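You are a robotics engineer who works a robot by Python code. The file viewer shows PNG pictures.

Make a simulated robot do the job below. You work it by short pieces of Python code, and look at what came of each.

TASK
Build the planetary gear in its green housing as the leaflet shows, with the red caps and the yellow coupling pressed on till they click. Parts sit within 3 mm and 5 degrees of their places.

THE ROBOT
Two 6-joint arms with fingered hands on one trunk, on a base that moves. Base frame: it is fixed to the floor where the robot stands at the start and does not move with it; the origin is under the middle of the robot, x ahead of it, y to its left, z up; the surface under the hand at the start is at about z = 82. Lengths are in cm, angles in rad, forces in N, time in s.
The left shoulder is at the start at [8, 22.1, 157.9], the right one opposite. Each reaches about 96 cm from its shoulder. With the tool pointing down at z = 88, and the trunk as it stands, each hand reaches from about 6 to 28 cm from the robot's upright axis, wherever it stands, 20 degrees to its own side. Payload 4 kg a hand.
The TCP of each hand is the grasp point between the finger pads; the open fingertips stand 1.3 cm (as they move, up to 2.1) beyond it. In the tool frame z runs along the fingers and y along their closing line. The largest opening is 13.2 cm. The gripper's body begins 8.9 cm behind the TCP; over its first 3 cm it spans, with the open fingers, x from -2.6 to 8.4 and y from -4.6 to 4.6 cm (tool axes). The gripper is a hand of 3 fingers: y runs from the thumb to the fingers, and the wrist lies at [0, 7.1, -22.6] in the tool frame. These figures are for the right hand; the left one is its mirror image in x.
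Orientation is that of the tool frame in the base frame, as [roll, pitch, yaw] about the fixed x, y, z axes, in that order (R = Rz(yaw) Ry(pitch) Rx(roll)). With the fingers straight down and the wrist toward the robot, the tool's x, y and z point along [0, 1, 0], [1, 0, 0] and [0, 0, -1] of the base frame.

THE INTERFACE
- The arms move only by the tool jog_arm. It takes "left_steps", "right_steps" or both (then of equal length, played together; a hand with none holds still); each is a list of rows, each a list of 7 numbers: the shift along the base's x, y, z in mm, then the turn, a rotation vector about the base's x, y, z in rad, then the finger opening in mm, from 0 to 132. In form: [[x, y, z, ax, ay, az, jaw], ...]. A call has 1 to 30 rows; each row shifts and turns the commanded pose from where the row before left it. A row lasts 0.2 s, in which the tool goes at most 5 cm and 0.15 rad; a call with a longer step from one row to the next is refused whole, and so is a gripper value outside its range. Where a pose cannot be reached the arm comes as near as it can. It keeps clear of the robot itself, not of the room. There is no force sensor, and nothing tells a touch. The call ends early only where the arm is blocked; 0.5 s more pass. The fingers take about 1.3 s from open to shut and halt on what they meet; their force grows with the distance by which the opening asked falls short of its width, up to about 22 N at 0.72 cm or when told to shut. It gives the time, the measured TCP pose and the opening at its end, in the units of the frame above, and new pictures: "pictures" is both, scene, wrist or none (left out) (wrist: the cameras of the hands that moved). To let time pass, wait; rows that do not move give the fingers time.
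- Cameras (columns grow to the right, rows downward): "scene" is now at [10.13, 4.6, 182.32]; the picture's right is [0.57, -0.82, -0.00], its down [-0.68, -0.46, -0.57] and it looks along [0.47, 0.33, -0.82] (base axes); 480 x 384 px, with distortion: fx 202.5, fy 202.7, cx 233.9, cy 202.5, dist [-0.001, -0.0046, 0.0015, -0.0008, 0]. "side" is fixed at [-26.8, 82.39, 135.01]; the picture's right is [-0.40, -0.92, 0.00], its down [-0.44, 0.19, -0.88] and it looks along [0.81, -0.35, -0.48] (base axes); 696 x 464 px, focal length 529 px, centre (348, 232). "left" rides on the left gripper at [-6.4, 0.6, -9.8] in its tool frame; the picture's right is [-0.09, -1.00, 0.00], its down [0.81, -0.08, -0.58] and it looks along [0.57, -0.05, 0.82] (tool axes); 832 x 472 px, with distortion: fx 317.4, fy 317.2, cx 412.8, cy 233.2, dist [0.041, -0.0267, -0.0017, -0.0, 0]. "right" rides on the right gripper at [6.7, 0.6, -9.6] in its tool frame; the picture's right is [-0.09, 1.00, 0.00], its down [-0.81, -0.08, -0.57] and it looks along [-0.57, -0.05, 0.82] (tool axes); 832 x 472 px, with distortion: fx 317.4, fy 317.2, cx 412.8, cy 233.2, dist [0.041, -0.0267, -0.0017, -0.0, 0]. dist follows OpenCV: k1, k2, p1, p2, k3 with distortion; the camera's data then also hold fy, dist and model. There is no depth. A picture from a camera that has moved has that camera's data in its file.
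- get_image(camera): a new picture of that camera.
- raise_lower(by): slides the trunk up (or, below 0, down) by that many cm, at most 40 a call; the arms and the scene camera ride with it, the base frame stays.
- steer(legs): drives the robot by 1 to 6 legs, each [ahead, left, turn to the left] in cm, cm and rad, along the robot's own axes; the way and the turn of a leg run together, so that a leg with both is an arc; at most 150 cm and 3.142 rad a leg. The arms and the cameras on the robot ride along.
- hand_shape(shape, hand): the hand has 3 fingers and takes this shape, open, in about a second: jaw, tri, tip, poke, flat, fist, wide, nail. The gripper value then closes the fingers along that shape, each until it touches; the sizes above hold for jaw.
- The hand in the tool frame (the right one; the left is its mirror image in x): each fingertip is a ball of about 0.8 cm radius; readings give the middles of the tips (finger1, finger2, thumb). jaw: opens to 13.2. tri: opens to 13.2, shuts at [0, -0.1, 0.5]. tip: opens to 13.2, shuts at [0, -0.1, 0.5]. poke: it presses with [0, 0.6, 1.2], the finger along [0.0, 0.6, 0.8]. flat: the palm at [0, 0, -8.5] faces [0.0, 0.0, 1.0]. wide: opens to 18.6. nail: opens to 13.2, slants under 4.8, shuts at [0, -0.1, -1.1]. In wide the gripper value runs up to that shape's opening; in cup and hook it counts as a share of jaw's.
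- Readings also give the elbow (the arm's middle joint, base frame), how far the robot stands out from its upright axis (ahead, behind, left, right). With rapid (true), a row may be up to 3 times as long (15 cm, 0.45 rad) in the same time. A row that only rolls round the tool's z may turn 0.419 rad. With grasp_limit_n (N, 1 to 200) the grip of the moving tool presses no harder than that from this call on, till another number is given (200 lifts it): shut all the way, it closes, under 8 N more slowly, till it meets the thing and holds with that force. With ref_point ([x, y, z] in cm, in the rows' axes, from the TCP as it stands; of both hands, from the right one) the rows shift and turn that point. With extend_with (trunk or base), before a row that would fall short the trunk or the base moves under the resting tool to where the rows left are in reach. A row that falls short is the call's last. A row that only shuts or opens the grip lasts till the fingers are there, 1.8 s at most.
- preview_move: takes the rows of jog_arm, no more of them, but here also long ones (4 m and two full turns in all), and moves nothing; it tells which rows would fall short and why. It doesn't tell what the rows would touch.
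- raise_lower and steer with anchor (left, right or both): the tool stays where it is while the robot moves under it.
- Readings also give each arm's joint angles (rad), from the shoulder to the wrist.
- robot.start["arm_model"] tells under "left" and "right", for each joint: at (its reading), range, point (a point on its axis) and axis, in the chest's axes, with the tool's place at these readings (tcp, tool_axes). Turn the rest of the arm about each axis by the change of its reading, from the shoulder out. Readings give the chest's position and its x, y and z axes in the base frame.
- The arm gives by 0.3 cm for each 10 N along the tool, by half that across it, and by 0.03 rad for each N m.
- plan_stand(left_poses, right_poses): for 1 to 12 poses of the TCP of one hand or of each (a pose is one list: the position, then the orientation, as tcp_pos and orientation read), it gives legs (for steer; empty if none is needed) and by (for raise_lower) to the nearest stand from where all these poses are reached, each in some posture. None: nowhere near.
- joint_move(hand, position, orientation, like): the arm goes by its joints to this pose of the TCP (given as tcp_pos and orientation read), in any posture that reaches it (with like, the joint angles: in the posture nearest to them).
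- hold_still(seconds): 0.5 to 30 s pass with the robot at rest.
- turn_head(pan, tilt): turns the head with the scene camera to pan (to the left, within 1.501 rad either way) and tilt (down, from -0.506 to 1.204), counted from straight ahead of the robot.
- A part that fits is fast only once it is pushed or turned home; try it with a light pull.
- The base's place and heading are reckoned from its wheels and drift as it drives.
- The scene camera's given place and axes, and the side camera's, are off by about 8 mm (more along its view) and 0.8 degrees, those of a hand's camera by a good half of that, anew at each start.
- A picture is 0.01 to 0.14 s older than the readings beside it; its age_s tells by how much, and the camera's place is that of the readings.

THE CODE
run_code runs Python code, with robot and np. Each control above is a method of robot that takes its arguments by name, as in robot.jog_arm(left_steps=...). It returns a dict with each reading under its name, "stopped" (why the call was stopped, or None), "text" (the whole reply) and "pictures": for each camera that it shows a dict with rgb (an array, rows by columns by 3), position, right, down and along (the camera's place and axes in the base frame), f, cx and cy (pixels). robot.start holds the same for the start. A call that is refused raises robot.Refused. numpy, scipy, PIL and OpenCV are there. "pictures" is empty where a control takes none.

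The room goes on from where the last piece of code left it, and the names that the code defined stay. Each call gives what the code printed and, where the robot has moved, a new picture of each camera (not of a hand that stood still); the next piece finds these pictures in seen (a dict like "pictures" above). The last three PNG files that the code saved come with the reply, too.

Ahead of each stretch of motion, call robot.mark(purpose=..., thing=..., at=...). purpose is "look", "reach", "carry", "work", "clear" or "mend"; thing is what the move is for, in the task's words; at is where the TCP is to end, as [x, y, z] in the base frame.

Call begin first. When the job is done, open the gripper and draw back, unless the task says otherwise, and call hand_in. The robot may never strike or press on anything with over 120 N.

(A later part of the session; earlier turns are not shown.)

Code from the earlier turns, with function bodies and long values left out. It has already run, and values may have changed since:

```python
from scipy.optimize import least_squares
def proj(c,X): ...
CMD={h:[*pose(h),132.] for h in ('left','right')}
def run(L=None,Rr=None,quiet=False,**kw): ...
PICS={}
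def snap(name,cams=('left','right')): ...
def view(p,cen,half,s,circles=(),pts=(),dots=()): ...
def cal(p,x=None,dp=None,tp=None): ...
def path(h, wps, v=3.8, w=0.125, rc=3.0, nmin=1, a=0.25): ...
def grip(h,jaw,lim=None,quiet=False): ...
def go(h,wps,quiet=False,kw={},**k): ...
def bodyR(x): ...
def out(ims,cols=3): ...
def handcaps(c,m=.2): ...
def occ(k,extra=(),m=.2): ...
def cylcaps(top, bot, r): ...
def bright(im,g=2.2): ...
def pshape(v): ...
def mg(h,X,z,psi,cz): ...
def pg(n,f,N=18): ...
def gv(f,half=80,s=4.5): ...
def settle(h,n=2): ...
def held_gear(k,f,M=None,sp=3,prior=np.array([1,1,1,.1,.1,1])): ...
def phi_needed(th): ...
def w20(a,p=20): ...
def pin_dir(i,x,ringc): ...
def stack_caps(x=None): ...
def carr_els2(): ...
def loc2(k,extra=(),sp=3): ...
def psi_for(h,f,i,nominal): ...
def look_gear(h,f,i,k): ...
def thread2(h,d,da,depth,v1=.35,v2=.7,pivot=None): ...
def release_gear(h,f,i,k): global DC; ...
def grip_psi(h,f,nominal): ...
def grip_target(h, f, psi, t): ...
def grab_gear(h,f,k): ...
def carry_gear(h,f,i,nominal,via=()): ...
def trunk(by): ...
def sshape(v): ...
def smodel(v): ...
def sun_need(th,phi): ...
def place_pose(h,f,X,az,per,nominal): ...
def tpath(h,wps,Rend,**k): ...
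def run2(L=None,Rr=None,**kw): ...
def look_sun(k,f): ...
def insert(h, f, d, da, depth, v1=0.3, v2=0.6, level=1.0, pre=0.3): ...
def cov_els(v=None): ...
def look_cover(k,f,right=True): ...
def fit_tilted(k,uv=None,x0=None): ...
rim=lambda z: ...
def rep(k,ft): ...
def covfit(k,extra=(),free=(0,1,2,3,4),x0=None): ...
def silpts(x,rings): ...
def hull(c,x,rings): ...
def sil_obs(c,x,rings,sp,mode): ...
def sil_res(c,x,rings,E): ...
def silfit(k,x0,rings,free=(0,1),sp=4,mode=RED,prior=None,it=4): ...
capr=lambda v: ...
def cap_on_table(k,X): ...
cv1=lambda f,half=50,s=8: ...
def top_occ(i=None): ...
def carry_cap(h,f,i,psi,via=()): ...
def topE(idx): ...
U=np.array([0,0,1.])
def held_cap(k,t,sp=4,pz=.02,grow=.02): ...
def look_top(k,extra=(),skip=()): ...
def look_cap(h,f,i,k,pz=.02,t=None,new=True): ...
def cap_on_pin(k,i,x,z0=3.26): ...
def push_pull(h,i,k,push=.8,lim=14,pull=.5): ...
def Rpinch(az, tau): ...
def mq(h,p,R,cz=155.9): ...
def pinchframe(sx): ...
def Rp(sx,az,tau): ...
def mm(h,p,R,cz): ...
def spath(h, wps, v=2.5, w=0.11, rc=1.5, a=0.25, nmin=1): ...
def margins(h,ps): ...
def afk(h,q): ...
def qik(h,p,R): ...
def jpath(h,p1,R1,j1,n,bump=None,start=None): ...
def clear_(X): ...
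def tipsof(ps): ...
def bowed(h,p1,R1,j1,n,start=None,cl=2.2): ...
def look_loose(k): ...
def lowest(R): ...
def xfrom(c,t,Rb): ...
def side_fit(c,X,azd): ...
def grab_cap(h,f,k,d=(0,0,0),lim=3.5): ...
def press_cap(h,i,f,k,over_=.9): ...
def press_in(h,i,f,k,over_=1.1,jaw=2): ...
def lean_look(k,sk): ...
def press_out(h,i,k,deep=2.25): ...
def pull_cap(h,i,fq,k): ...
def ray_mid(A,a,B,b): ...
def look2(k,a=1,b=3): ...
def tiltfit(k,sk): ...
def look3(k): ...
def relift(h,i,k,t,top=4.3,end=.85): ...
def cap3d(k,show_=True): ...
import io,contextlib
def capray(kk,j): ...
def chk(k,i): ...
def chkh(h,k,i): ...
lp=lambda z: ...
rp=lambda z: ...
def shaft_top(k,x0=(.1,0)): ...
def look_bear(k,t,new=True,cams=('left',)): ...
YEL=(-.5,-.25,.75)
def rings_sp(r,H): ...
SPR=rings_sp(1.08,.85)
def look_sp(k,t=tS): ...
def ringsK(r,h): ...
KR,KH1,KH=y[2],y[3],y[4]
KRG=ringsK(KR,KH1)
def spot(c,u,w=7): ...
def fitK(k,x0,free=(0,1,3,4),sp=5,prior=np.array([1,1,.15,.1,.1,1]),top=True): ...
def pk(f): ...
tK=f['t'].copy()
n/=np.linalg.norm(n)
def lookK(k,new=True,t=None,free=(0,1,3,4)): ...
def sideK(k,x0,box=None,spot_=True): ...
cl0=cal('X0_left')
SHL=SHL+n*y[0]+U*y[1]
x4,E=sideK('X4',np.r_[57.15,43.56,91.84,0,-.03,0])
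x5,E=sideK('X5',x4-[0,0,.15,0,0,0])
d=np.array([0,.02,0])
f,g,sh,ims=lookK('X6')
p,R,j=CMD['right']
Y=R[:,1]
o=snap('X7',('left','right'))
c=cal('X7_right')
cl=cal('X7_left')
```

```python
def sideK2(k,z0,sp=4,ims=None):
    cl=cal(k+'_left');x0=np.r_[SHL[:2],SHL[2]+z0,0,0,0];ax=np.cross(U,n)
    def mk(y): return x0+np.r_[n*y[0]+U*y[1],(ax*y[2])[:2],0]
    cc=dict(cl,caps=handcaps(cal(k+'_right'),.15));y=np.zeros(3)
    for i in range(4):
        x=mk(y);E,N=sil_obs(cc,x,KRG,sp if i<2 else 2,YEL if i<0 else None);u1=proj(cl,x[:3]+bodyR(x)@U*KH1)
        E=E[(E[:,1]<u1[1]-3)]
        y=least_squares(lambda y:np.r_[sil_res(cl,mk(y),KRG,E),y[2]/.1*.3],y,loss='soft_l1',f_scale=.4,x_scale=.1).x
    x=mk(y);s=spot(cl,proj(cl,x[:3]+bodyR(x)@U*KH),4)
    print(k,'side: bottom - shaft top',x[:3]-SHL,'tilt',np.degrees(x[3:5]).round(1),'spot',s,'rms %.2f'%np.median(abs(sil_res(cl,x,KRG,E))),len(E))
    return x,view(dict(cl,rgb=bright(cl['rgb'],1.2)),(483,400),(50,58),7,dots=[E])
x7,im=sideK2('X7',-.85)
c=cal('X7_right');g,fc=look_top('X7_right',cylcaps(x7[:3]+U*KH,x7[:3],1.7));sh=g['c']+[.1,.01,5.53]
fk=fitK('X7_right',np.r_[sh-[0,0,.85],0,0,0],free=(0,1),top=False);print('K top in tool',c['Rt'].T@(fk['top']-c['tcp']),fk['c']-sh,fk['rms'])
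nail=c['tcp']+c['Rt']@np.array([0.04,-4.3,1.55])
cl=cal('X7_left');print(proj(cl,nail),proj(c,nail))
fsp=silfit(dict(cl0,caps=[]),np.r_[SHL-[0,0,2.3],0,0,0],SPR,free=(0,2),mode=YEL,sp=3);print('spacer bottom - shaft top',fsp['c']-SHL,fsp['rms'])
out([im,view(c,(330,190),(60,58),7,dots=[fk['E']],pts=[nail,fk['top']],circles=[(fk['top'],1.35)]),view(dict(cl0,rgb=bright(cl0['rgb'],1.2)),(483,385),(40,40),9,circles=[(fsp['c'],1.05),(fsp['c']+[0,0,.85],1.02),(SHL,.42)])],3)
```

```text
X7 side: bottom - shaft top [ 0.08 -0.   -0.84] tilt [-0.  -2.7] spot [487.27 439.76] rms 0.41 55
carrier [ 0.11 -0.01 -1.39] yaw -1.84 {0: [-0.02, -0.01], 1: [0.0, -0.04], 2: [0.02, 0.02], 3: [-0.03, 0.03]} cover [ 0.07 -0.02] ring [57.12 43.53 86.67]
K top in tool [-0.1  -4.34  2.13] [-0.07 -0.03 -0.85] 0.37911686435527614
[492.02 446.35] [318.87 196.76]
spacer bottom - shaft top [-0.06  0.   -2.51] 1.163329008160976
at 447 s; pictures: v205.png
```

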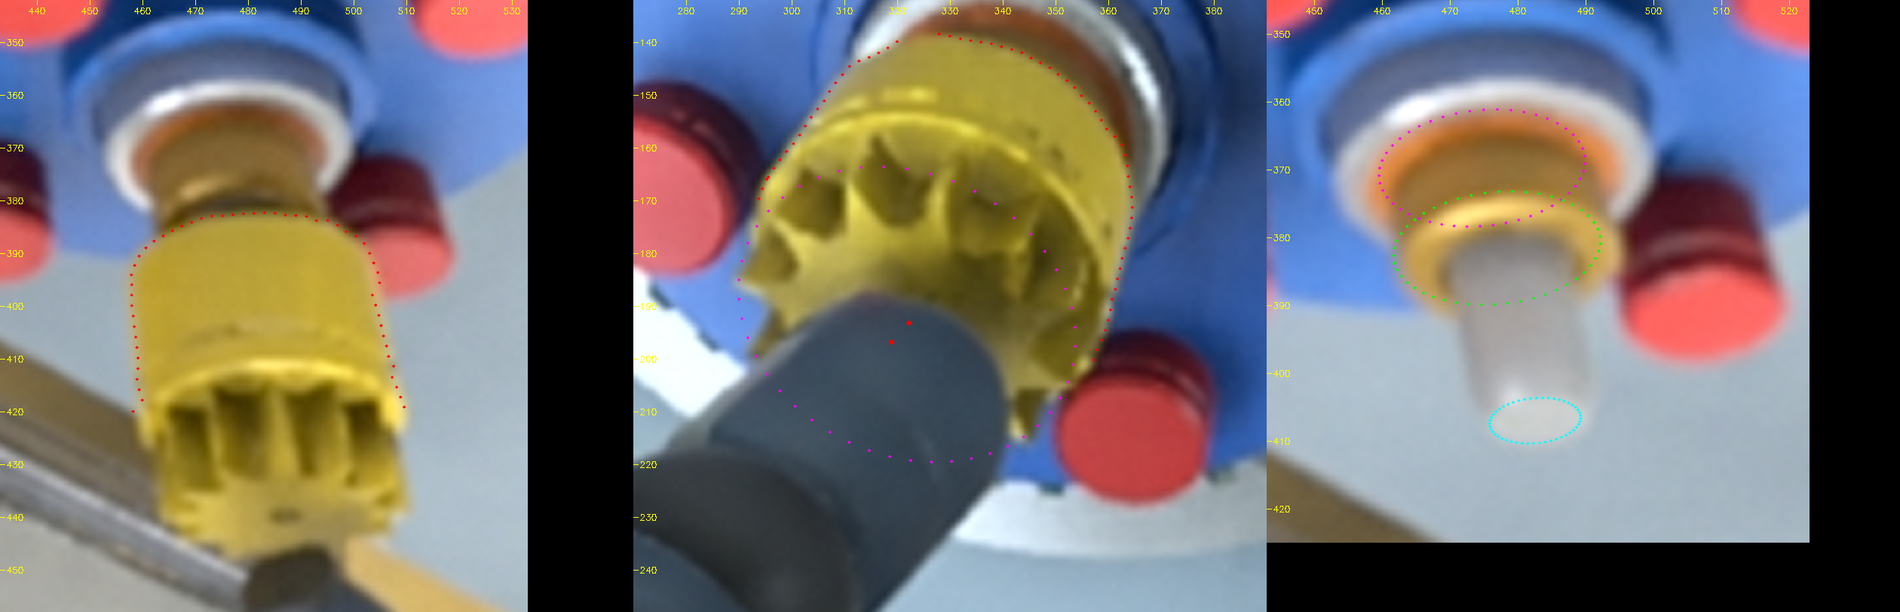

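```python
p,R,j=CMD['right'];PP0=p.copy()
r=run(Rr=[(p+[0,0,z],R,64.) for z in (-.35,-.6,-.8,-1.0,-1.2,-1.35)])
o=snap('X8',('left','right'));c=cal('X8_right');print(o['right']['tips'])
x8,im=sideK2('X8',-1.15,sp=6)
out([im,view(c,(325,195),(60,58),7)],2)
```

```text
t 449.2 stopped None chest [26.76, 23.5, 152.94]
  right [58.74 39.58 95.41] err [-0.07  0.23  0.56] rot [1.25 0.37 0.38] w 6.46 q [-0.41, -0.246, 0.0, 1.991, 0.6, -1.34, 2.136]
[[ 1.24  3.94  0.51]
 [-1.24  3.95  0.5 ]
 [-0.02 -4.24  0.31]]
X8 side: bottom - shaft top [ 0.12 -0.   -1.02] tilt [-0.  -2.5] spot [488.23 435.9 ] rms 0.28 54
at 449 s; pictures: scene, right, side, v206.png
```

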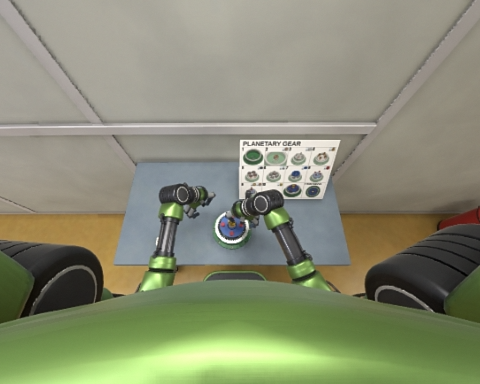

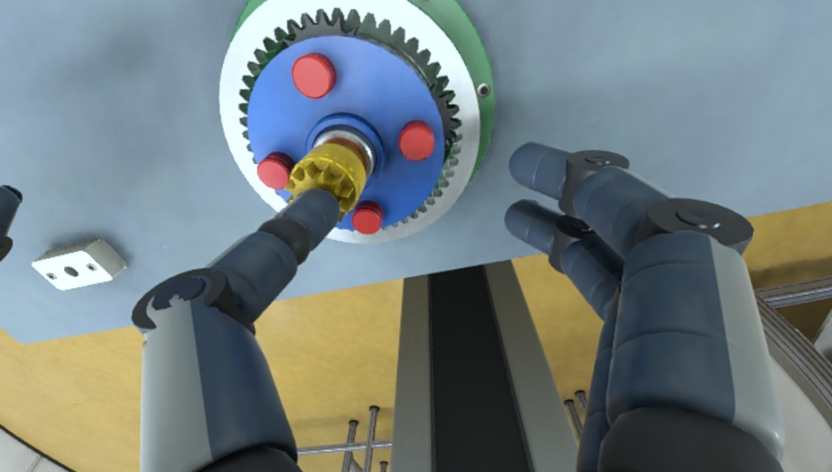

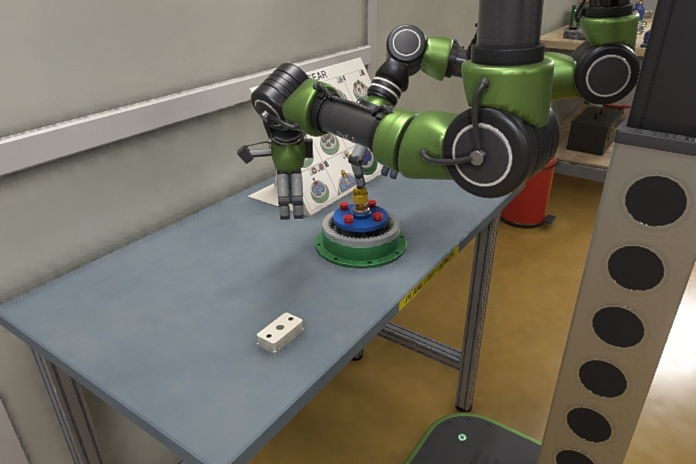

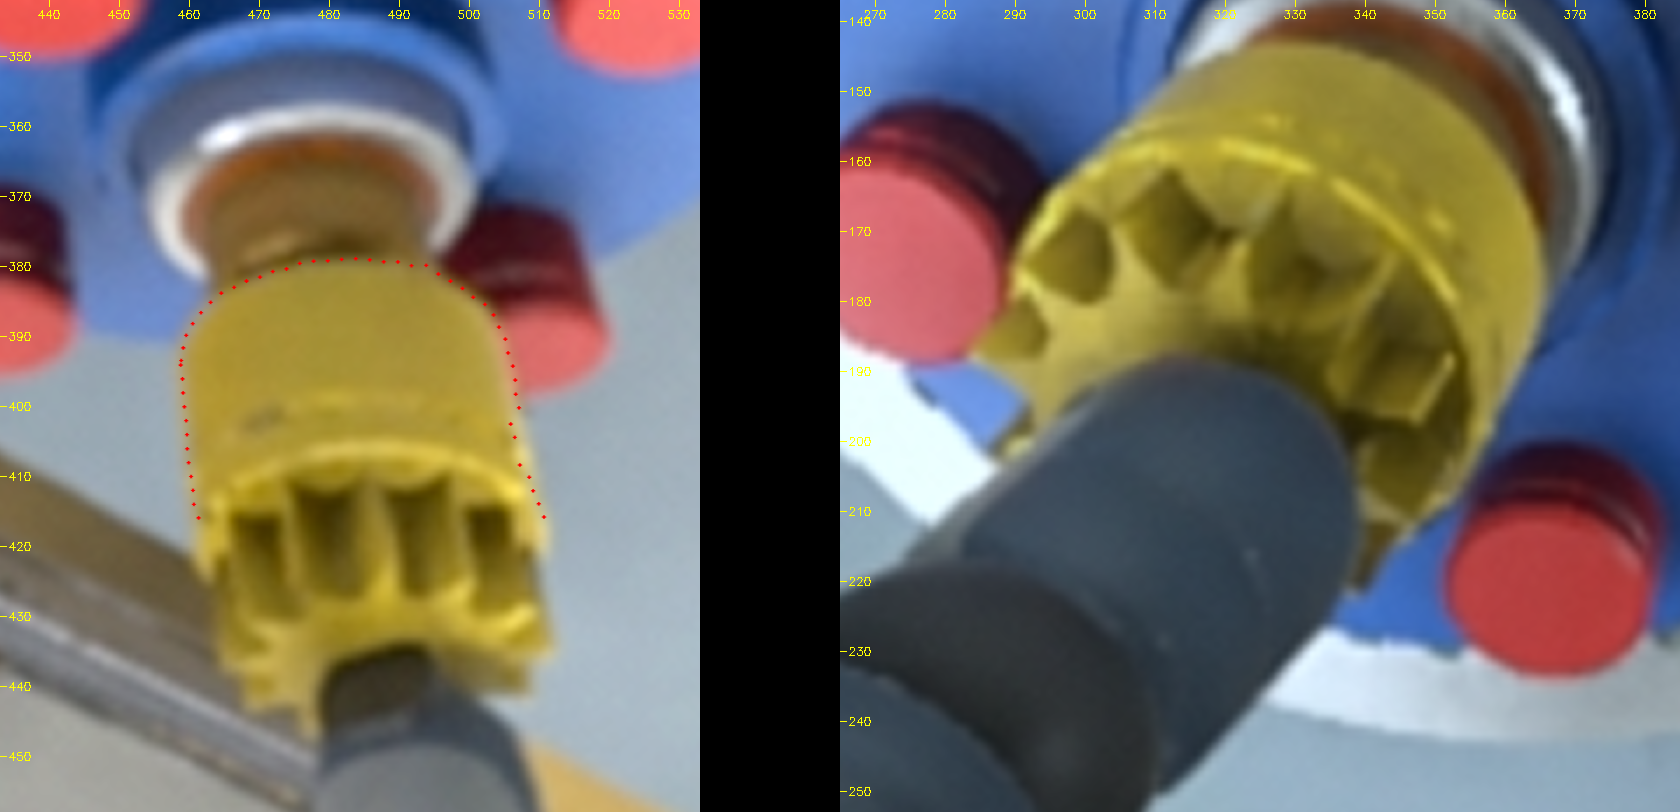

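```python
def jointK(k,z0,x0=None,sp=5):
    cr=occ(k+'_right',m=.05);cl=dict(cal(k+'_left'),caps=handcaps(cal(k+'_right'),.15))
    with contextlib.redirect_stdout(io.StringIO()):
        g,fc=look_top(k+'_right',cylcaps(SHL+U*(z0+KH),SHL+U*z0,1.7))
    dR=g['c']+[.1,.01,5.53]-SHL     # offset of the right camera's world
    cr=dict(cr,position=cr['position']-dR,caps=[]) ;cr0=occ(k+'_right',m=.05)
    x=np.r_[SHL+U*z0,0,0,0] if x0 is None else x0.copy();D=np.r_[dR,0,0,0]
    for i in range(4):
        Es=[]
        for c,xx,md in ((cr0,x+D,YEL),(cl,x,None)):
            E,N=sil_obs(c,xx,KRG,sp if i<2 else 2,md);u0,u1=proj(c,xx[:3]),proj(c,xx[:3]+bodyR(xx)@U*KH1);dd=(u1-u0)/np.linalg.norm(u1-u0);Es.append(E[(E-u1)@dd<(1 if md else -3)])
        x=np.r_[least_squares(lambda y:np.r_[sil_res(cr0,np.r_[y,0]+D,KRG,Es[0]),sil_res(cl,np.r_[y,0],KRG,Es[1])],x[:5],loss='soft_l1',f_scale=.4,x_scale=.1).x,0]
    ax=bodyR(x)@U;Rt=cr0['Rt'];top=x[:3]+ax*KH
    print(k,'bottom - shaft top',x[:3]-SHL,'lean (deg) in tool x,y',np.degrees(Rt.T@ax)[:2].round(1),'top in tool',Rt.T@(top+dR-cr0['tcp']),'top z',(top-SHL)[2].round(2),'rms %.2f %.2f'%(np.median(abs(sil_res(cr0,x+D,KRG,Es[0]))),np.median(abs(sil_res(cl,x,KRG,Es[1])))),'carrier',(fc['c']-g['c'])[:2])
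    return x,[view(dict(cl,rgb=bright(cl['rgb'],1.2)),(483,400),(50,58),7,dots=[Es[1]],circles=[(top,1.35),(x[:3]+ax*KH1,1.46)]),view(cr0,top+dR-ax*1.2,(60,58),7,dots=[Es[0]],circles=[(top+dR,1.35),(x[:3]+dR+ax*KH1,1.46)])]
x7,i7=jointK('X7',-.85);x8,i8=jointK('X8',-1.1)
out(i7+i8,2)
```

```text
X7 bottom - shaft top [-0.07 -0.01 -0.86] lean (deg) in tool x,y [1.1 1.7] top in tool [-0.04 -4.28  2.14] top z 1.7 rms 0.33 0.38 carrier [ 0.11 -0.01]
X8 bottom - shaft top [ 0.05 -0.02 -0.88] lean (deg) in tool x,y [-1.  -7.7] top in tool [-0.11 -4.51  1.64] top z 1.67 rms 0.43 0.96 carrier [0.12 0.  ]
at 449 s; pictures: v207.png
```

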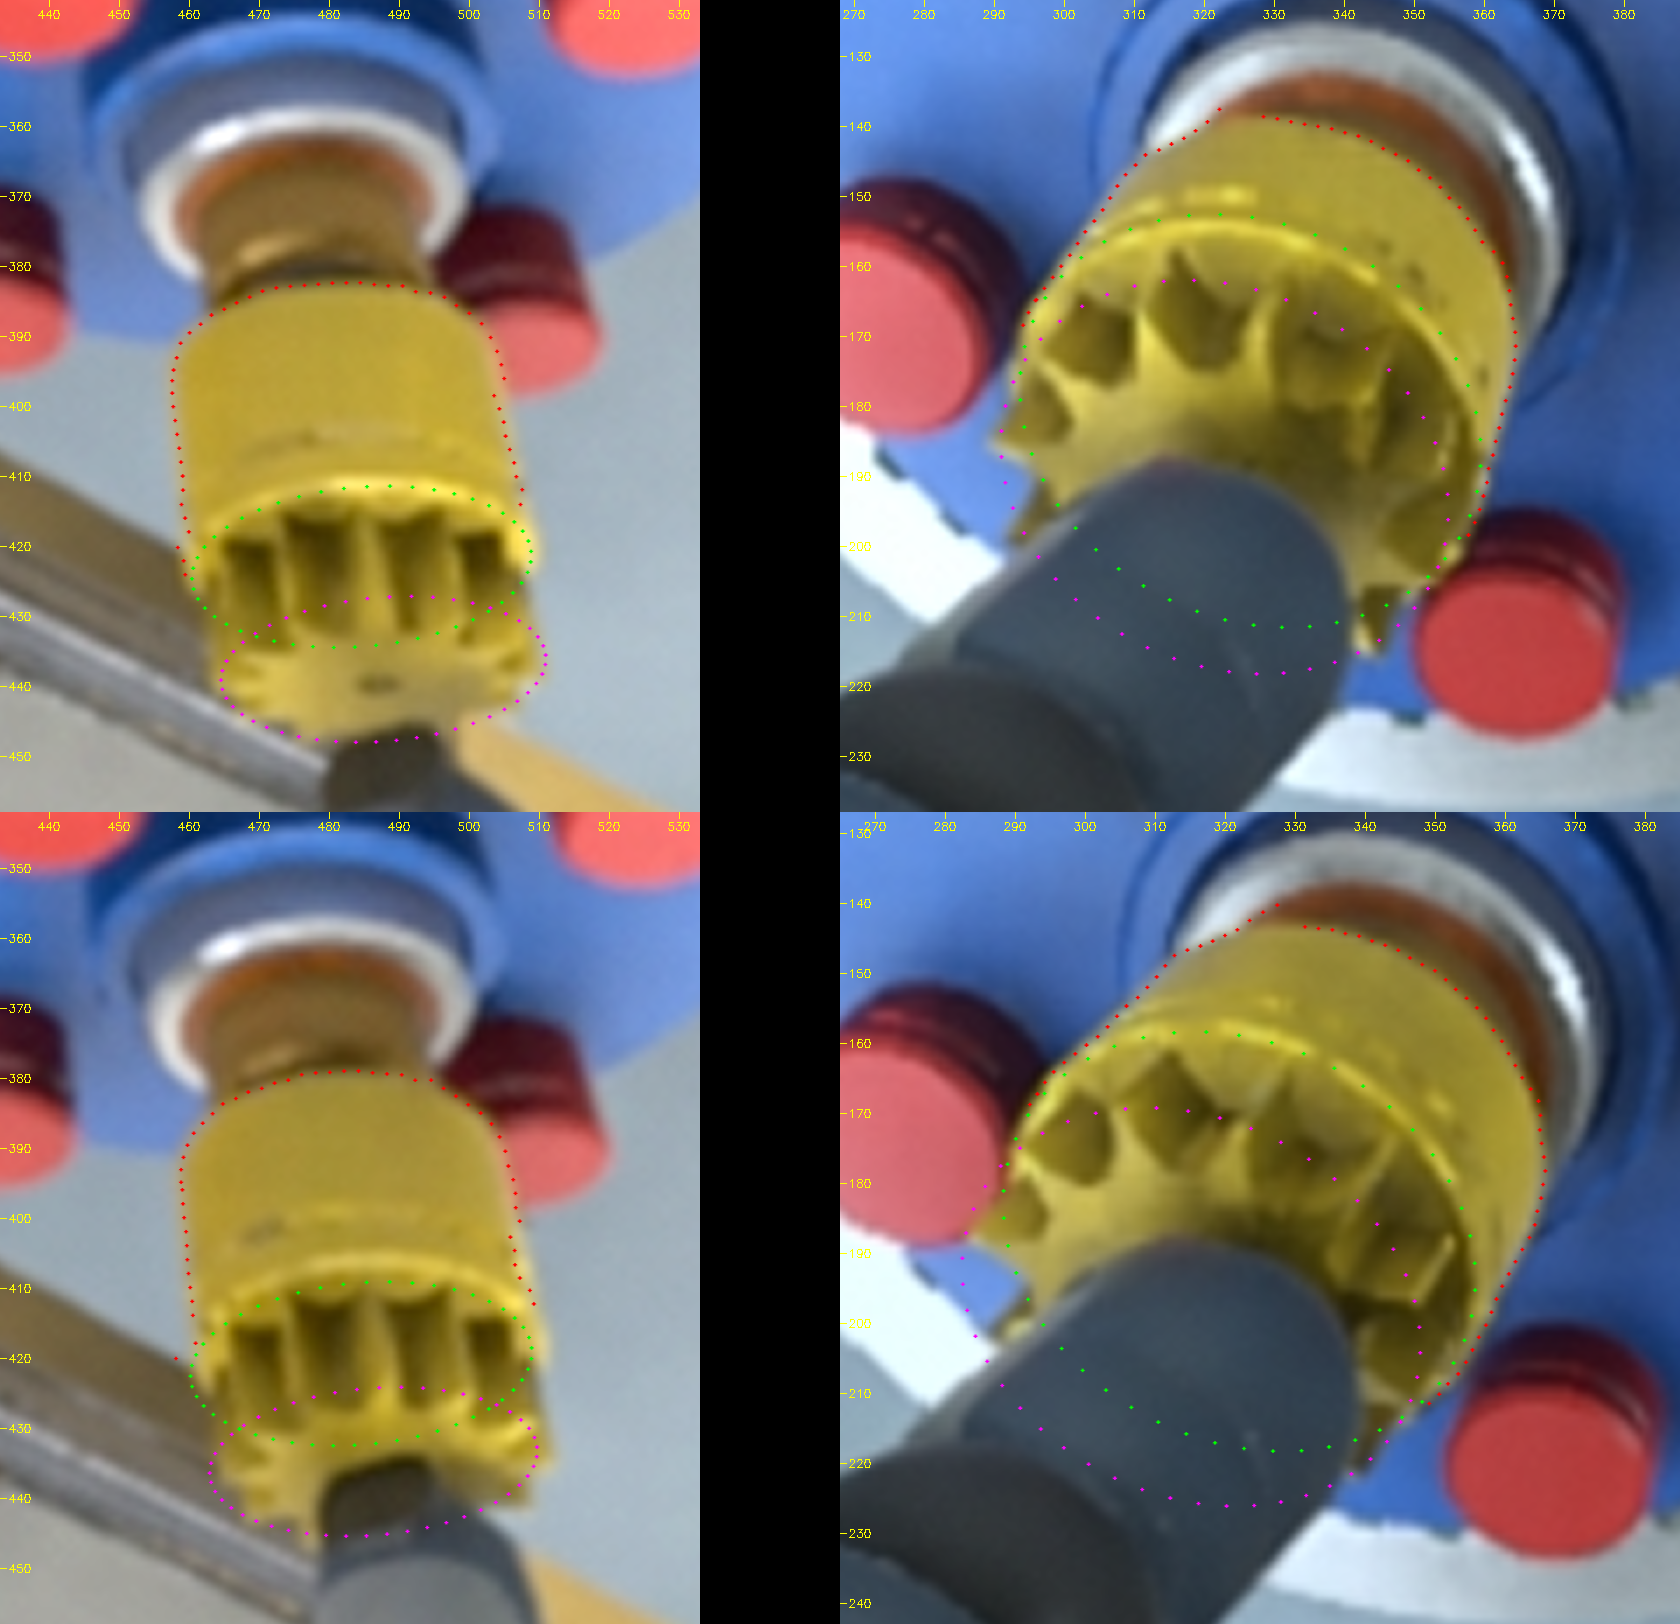

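```python
p,R,j=CMD['right'];Y=R[:,1]
r=run(Rr=[(p+Y*a+[0,0,z],R,64.) for a,z in ((.15,0),(.3,-.05),(.36,-.2))])
o=snap('X9',('left','right'));print(o['right']['tips'])
x9,i9=jointK('X9',-1.0,sp=7);out(i9,2)
```

```text
t 450.4 stopped None chest [26.8, 23.54, 152.93]
  right [58.98 39.48 95.18] err [0.04 0.47 0.53] rot [1.25 0.37 0.38] w 6.36 q [-0.403, -0.251, 0.0, 1.988, 0.606, -1.337, 2.124]
[[ 1.24  3.94  0.51]
 [-1.24  3.95  0.5 ]
 [ 0.01 -4.11  0.38]]
X9 bottom - shaft top [ 0.09 -0.06 -1.3 ] lean (deg) in tool x,y [0.6 1.2] top in tool [ 0.01 -4.33  1.73] top z 1.27 rms 1.32 0.30 carrier [ 0.12 -0.01]
at 450 s; pictures: scene, right, side, v208.png
```

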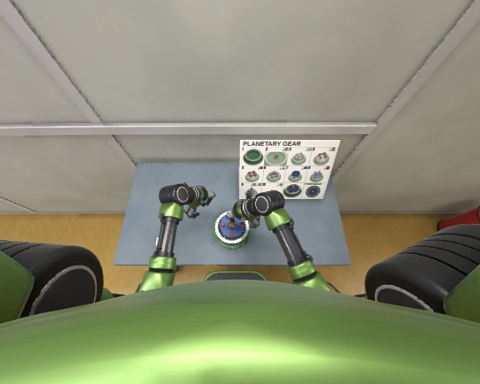

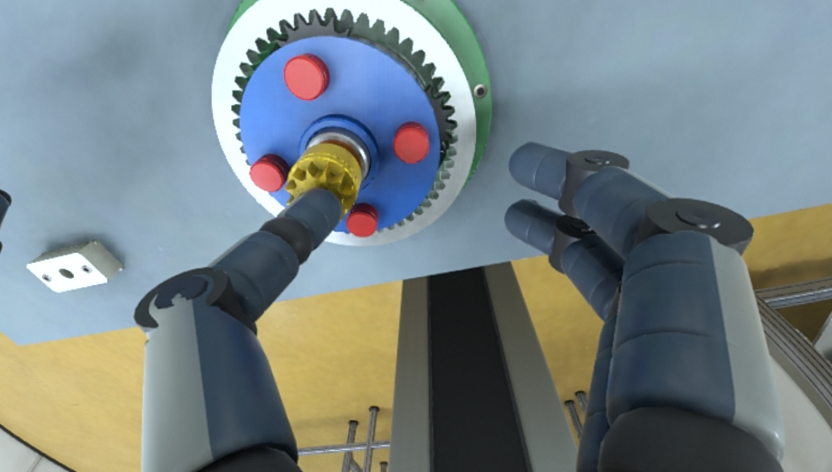

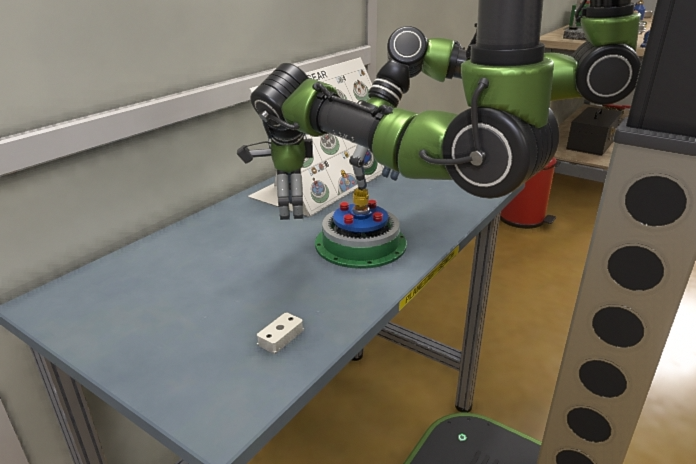

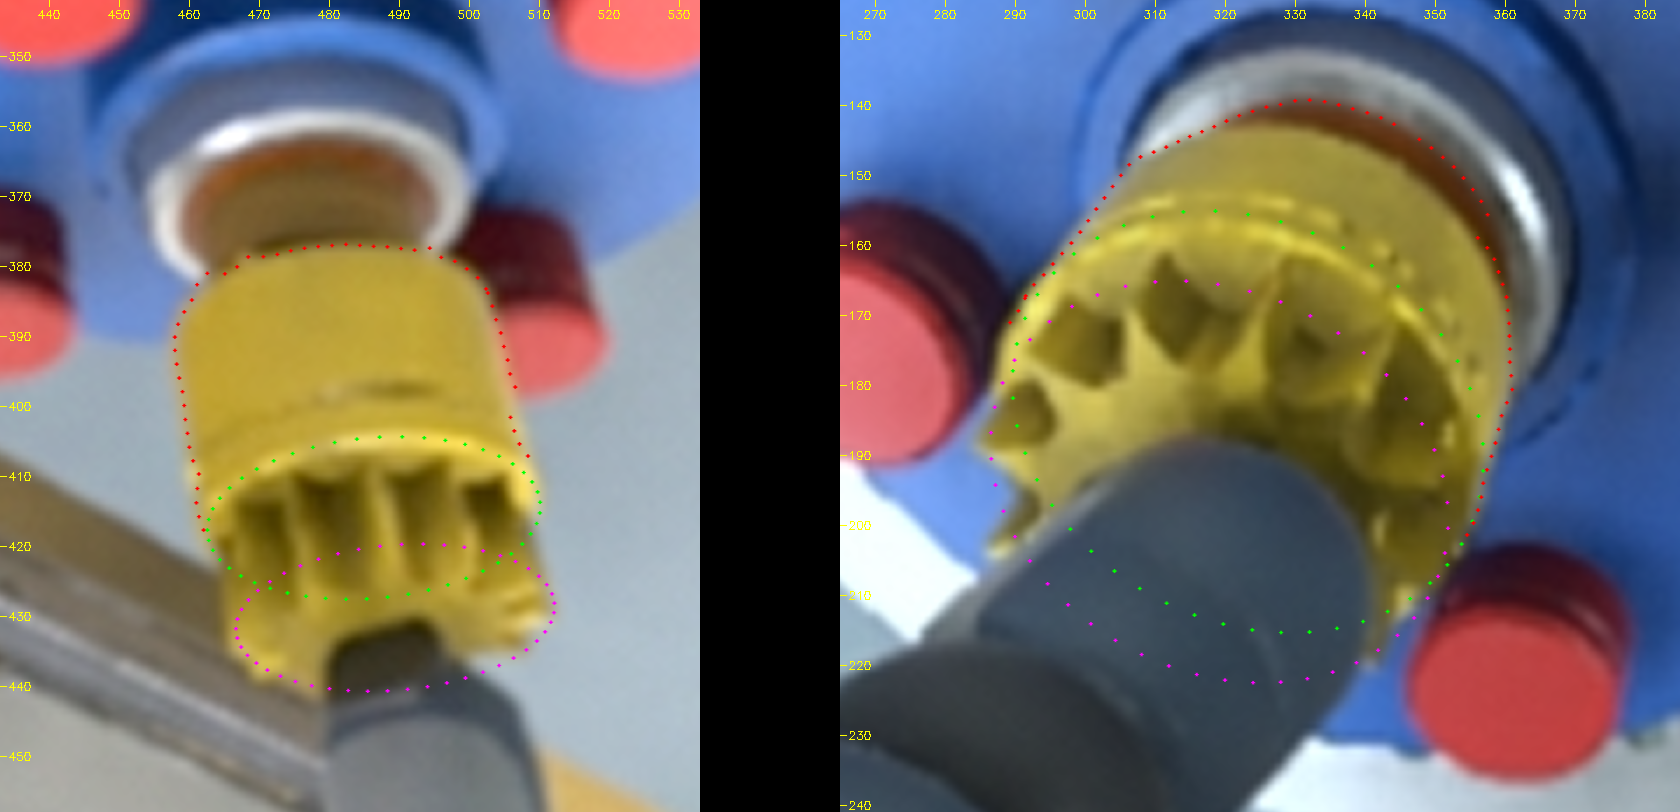

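```python
p,R,j=CMD['right'];Y=R[:,1];X_=R[:,0]
r=run(Rr=[(p+Y*a+X_*b+[0,0,z],R,64.) for a,b,z in ((.04,-.03,-.18),(.08,-.05,-.35))])
o=snap('X10',('left','right'));print(o['right']['tips'])
x10,i10=jointK('X10',-1.3,sp=3);out(i10,2)
def edgeK(k):
    c=PICS[k+'_left'];rgb=c['rgb'].astype(float);o_=[]
    for x0,y0,y1,ch in ((482,370,386,(1,1,0)),(486,398,416,(1,1,0)),(478,354,363,(1,1,1))):
        pr=(rgb[y0:y1+1,x0-3:x0+4]@np.array(ch,float)).mean(1);gq=np.gradient(pr);i=np.clip(gq[1:-1].argmax()+1,1,len(gq)-2)
        o_.append(y0+i+.5*(gq[i-1]-gq[i+1])/(gq[i-1]-2*gq[i]+gq[i+1]))
    return np.round(o_,2)
for k in ('X7','X8','X9','X10'): print(k,edgeK(k))
```

```text
t 451.0 stopped None chest [26.79, 23.53, 152.95]
  right [58.94 39.23 95.03] err [0.02 0.31 0.73] rot [1.44 0.2  0.32] w 6.35 q [-0.403, -0.255, 0.0, 1.986, 0.606, -1.332, 2.121]
[[ 1.24  3.94  0.51]
 [-1.24  3.95  0.5 ]
 [ 0.01 -4.11  0.38]]
X10 bottom - shaft top [ 0.09 -0.1  -1.36] lean (deg) in tool x,y [0.7 1.6] top in tool [ 0.02 -4.29  1.7 ] top z 1.2 rms 1.28 0.23 carrier [ 0.11 -0.03]
X7 [382.34 409.91 357.12]
X8 [379.09 404.69 356.83]
X9 [377.01 403.65 357.6 ]
X10 [375.75 402.71 357.3 ]
at 451 s; pictures: scene, side, v209.png
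```

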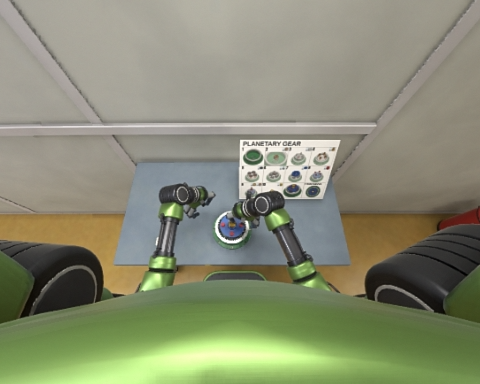

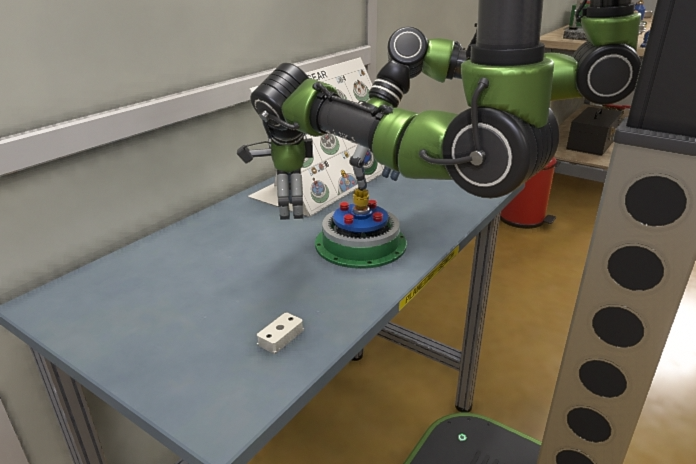

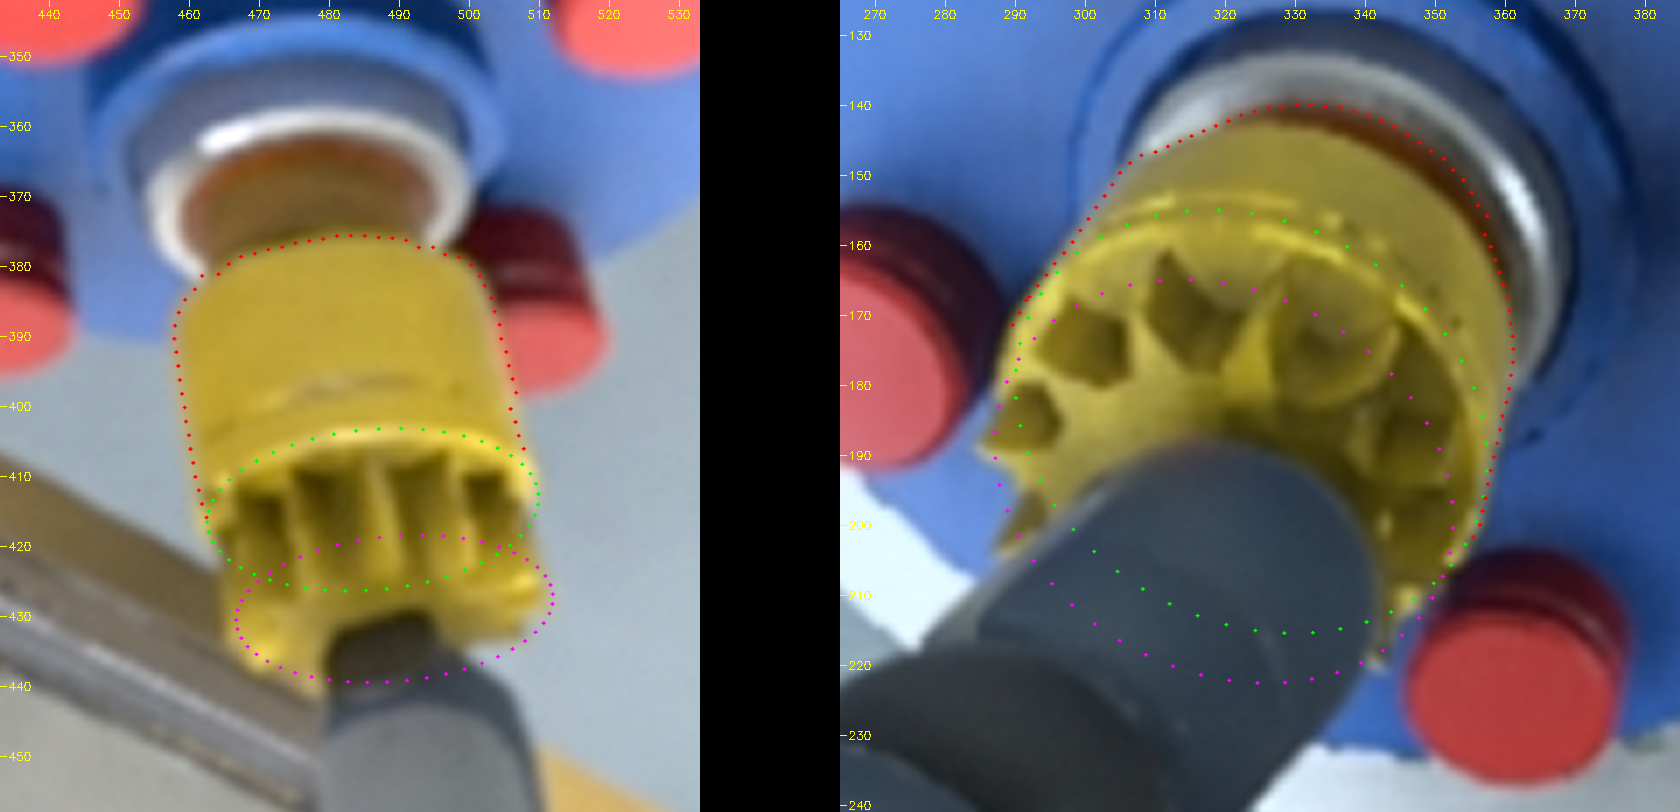

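```python
cl0=cal('X0_left');cl=cal('X10_left');c2=cal('X2_right')
ims=[]
for z in (-1.42,):
    ims.append(view(dict(cl0,rgb=bright(cl0['rgb'],1.1)),(480,385),(32,32),14,circles=[(SHL+[0,0,z],1.02),(SHL+[0,0,z-.85],1.05),(SHL+[0,0,z],.62),(SHL+[0,0,z-.85],1.5),(SHL,.42)]))
    ims.append(view(dict(cl,rgb=bright(cl['rgb'],1.1)),(480,385),(32,32),14,circles=[(SHL+[.05,0,z],1.44),(SHL+[0.05,0,z-.85],1.05),(SHL+[0.05,0,z-.85],1.5)]))
out(ims,2)
print(proj(cl,SHL+[0,1.44,-1.42]),proj(cl,SHL+[0,1.44,-1.32]),proj(cl,SHL+[0,1.52,-1.34]))
```

```text
[475.87 373.5 ] [476.15 374.97] [475.95 373.99]
at 451 s; pictures: v210.png
```

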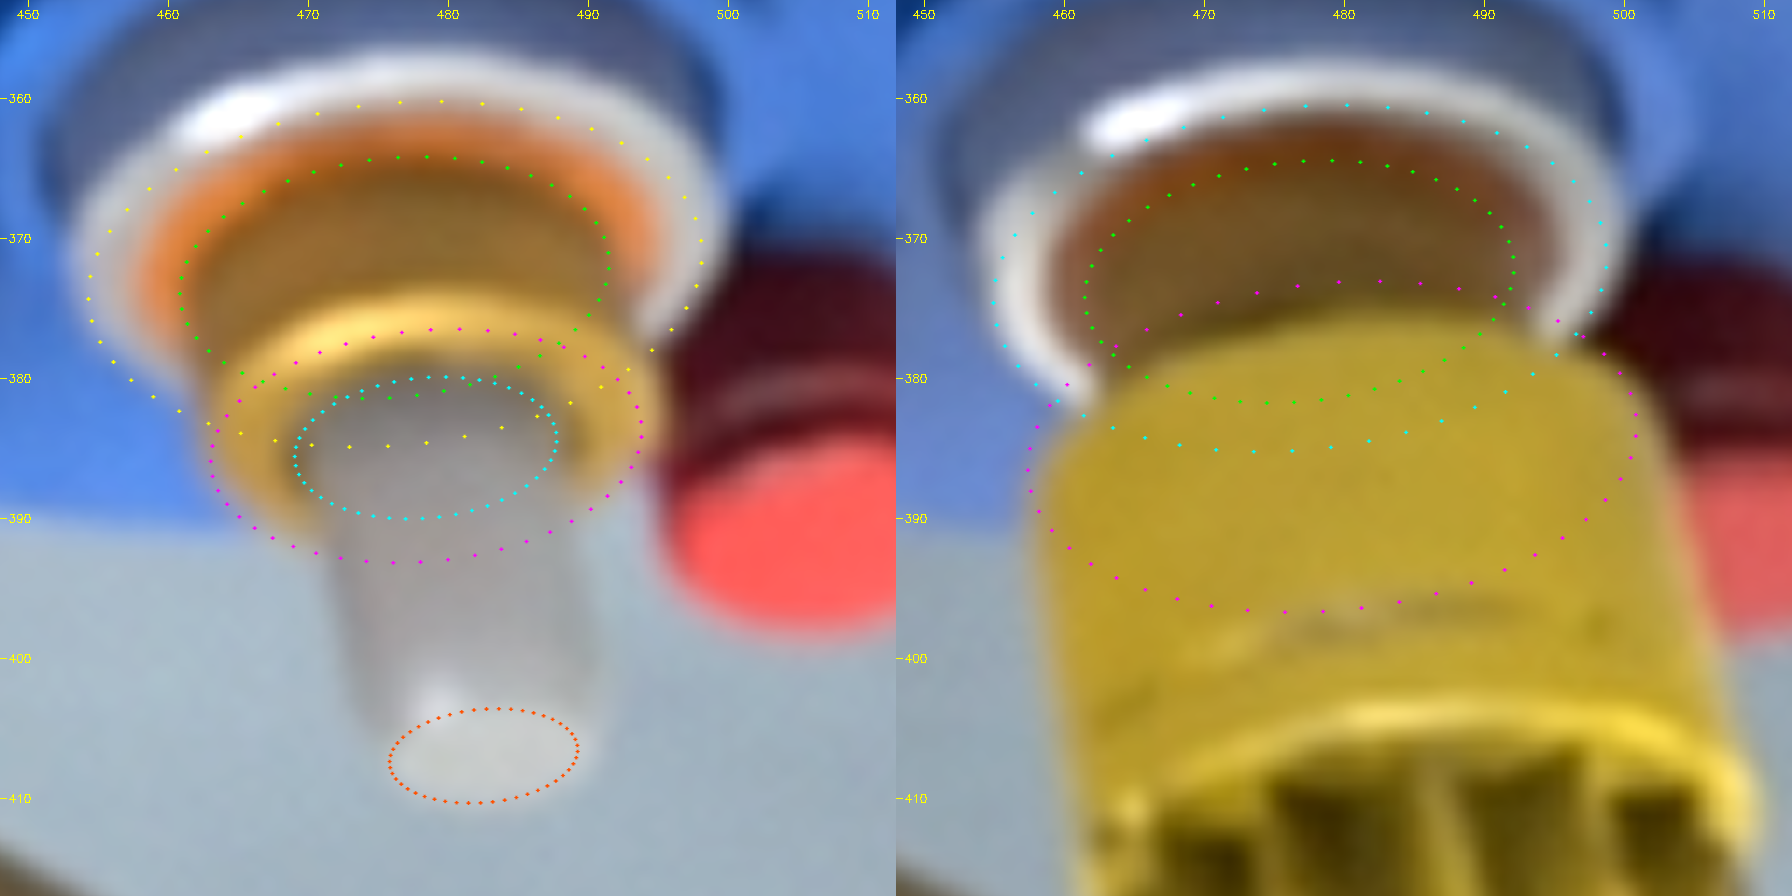

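```python
p,R,j=CMD['right'];Y=R[:,1];X_=R[:,0]
r=run(Rr=[(p+Y*a+X_*b+[0,0,z],R,64.) for a,b,z in ((.02,-.02,-.18),(.04,-.03,-.35))])
o=snap('X11',('left','right'));print(o['right']['tips'])
x11,i11=jointK('X11',-1.35,sp=3);out(i11,2)
for k in ('X9','X10','X11'): print(k,edgeK(k))
```

```text
t 451.6 stopped None chest [26.73, 23.5, 152.95]
  right [58.94 39.27 94.98] err [0.03 0.4  1.03] rot [2.12 0.34 0.15] w 6.37 q [-0.396, -0.258, 0.0, 1.986, 0.618, -1.323, 2.108]
[[ 1.24  3.94  0.51]
 [-1.24  3.95  0.5 ]
 [ 0.01 -4.11  0.38]]
X11 bottom - shaft top [ 0.   -0.07 -1.34] lean (deg) in tool x,y [0.6 0.4] top in tool [-0.04 -4.38  1.65] top z 1.22 rms 0.58 0.26 carrier [ 0.11 -0.04]
X9 [377.01 403.65 357.6 ]
X10 [375.75 402.71 357.3 ]
X11 [374.98 401.18 357.04]
at 452 s; pictures: scene, side, v211.png
```

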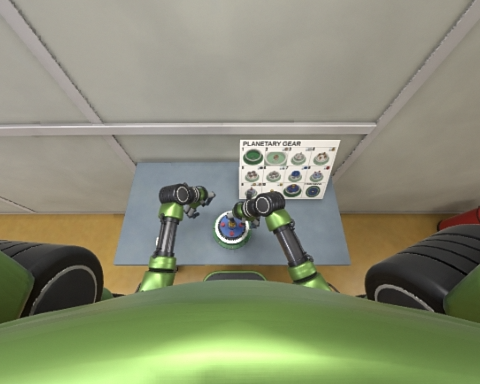

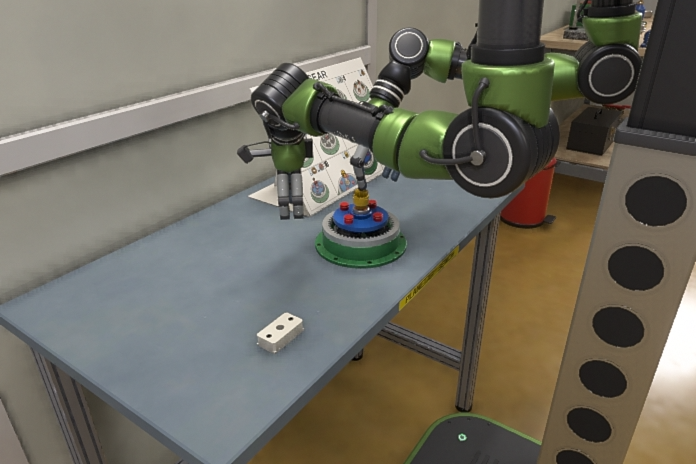

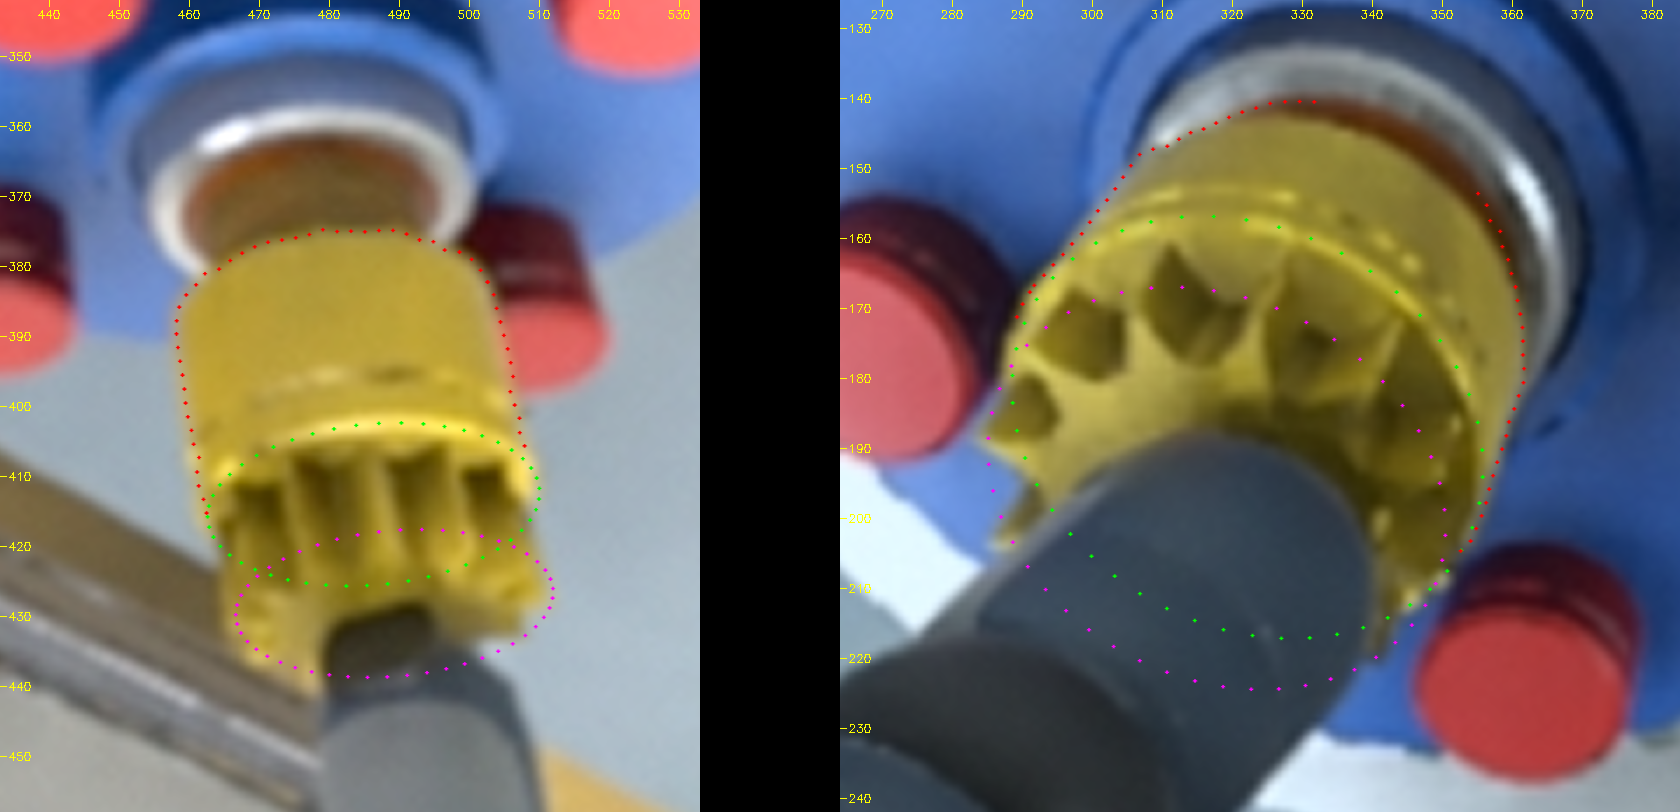

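```python
p,R,j=CMD['right'];Y=R[:,1]
G=np.array([57.17,43.52,92.7])
a=PP0+[0,0,-1.0]
ps=[(p+(a-p)*.5,R,64.),(a,R,64.)]
sv=[CMD['right'][0].copy(),CMD['right'][1].copy(),CMD['right'][2]];CMD['right']=[a,R,64.]
ps+=path('right',[(PP0+[0,0,-.15],100,64.),(np.r_[G[:2],PP0[2]-.05]+Y*.6,100,60.),(G,100,46.)],rc=.8,v=2.)
CMD['right']=sv
print([((q[0]-G)@Y).round(2) for q in ps],[(q[0][2]).round(2) for q in ps],[round(q[2]) for q in ps])
r=run2(None,ps)
o=snap('X12',('left','right'));print(o['right']['tips'],edgeK('X12'))
c=cal('X12_right');f=fitK('X12_right',np.r_[c['tcp']+c['Rt']@tK,0,0,0],free=(0,1));pk(f)
cl=cal('X12_left')
out([view(dict(cl,rgb=bright(cl['rgb'],1.2)),(483,400),(50,58),7),view(c,(425,190),(100,90),4.5,dots=[f['E']])],2)
```

```text
[np.float64(4.72), np.float64(4.48), np.float64(4.08), np.float64(2.19), np.float64(0.52), np.float64(0.18), np.float64(0.0)] [np.float64(94.58), np.float64(95.2), np.float64(96.03), np.float64(96.11), np.float64(95.59), np.float64(93.73), np.float64(92.7)] [64, 64, 64, 62, 58, 50, 46]
t 453.6 stopped None chest [26.75, 23.6, 152.92]
  right [56.99 43.74 92.75] err [-0.18  0.22  0.05] rot [-0.25  0.08  0.37] w 4.7 q [-0.548, -0.171, 0.0, 1.852, 0.539, -1.229, 2.225]
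[[ 1.12  3.13  0.47]
 [-1.17  3.09  0.53]
 [ 0.03 -3.13  0.29]] [375.47 409.08 357.75]
K [57.25 43.52 90.99] tool [0.12 0.29 1.75] tilt [0. 0.] rms 0.90 49 spot [433.74 218.9 ]
at 454 s; pictures: scene, right, side, v212.png
```

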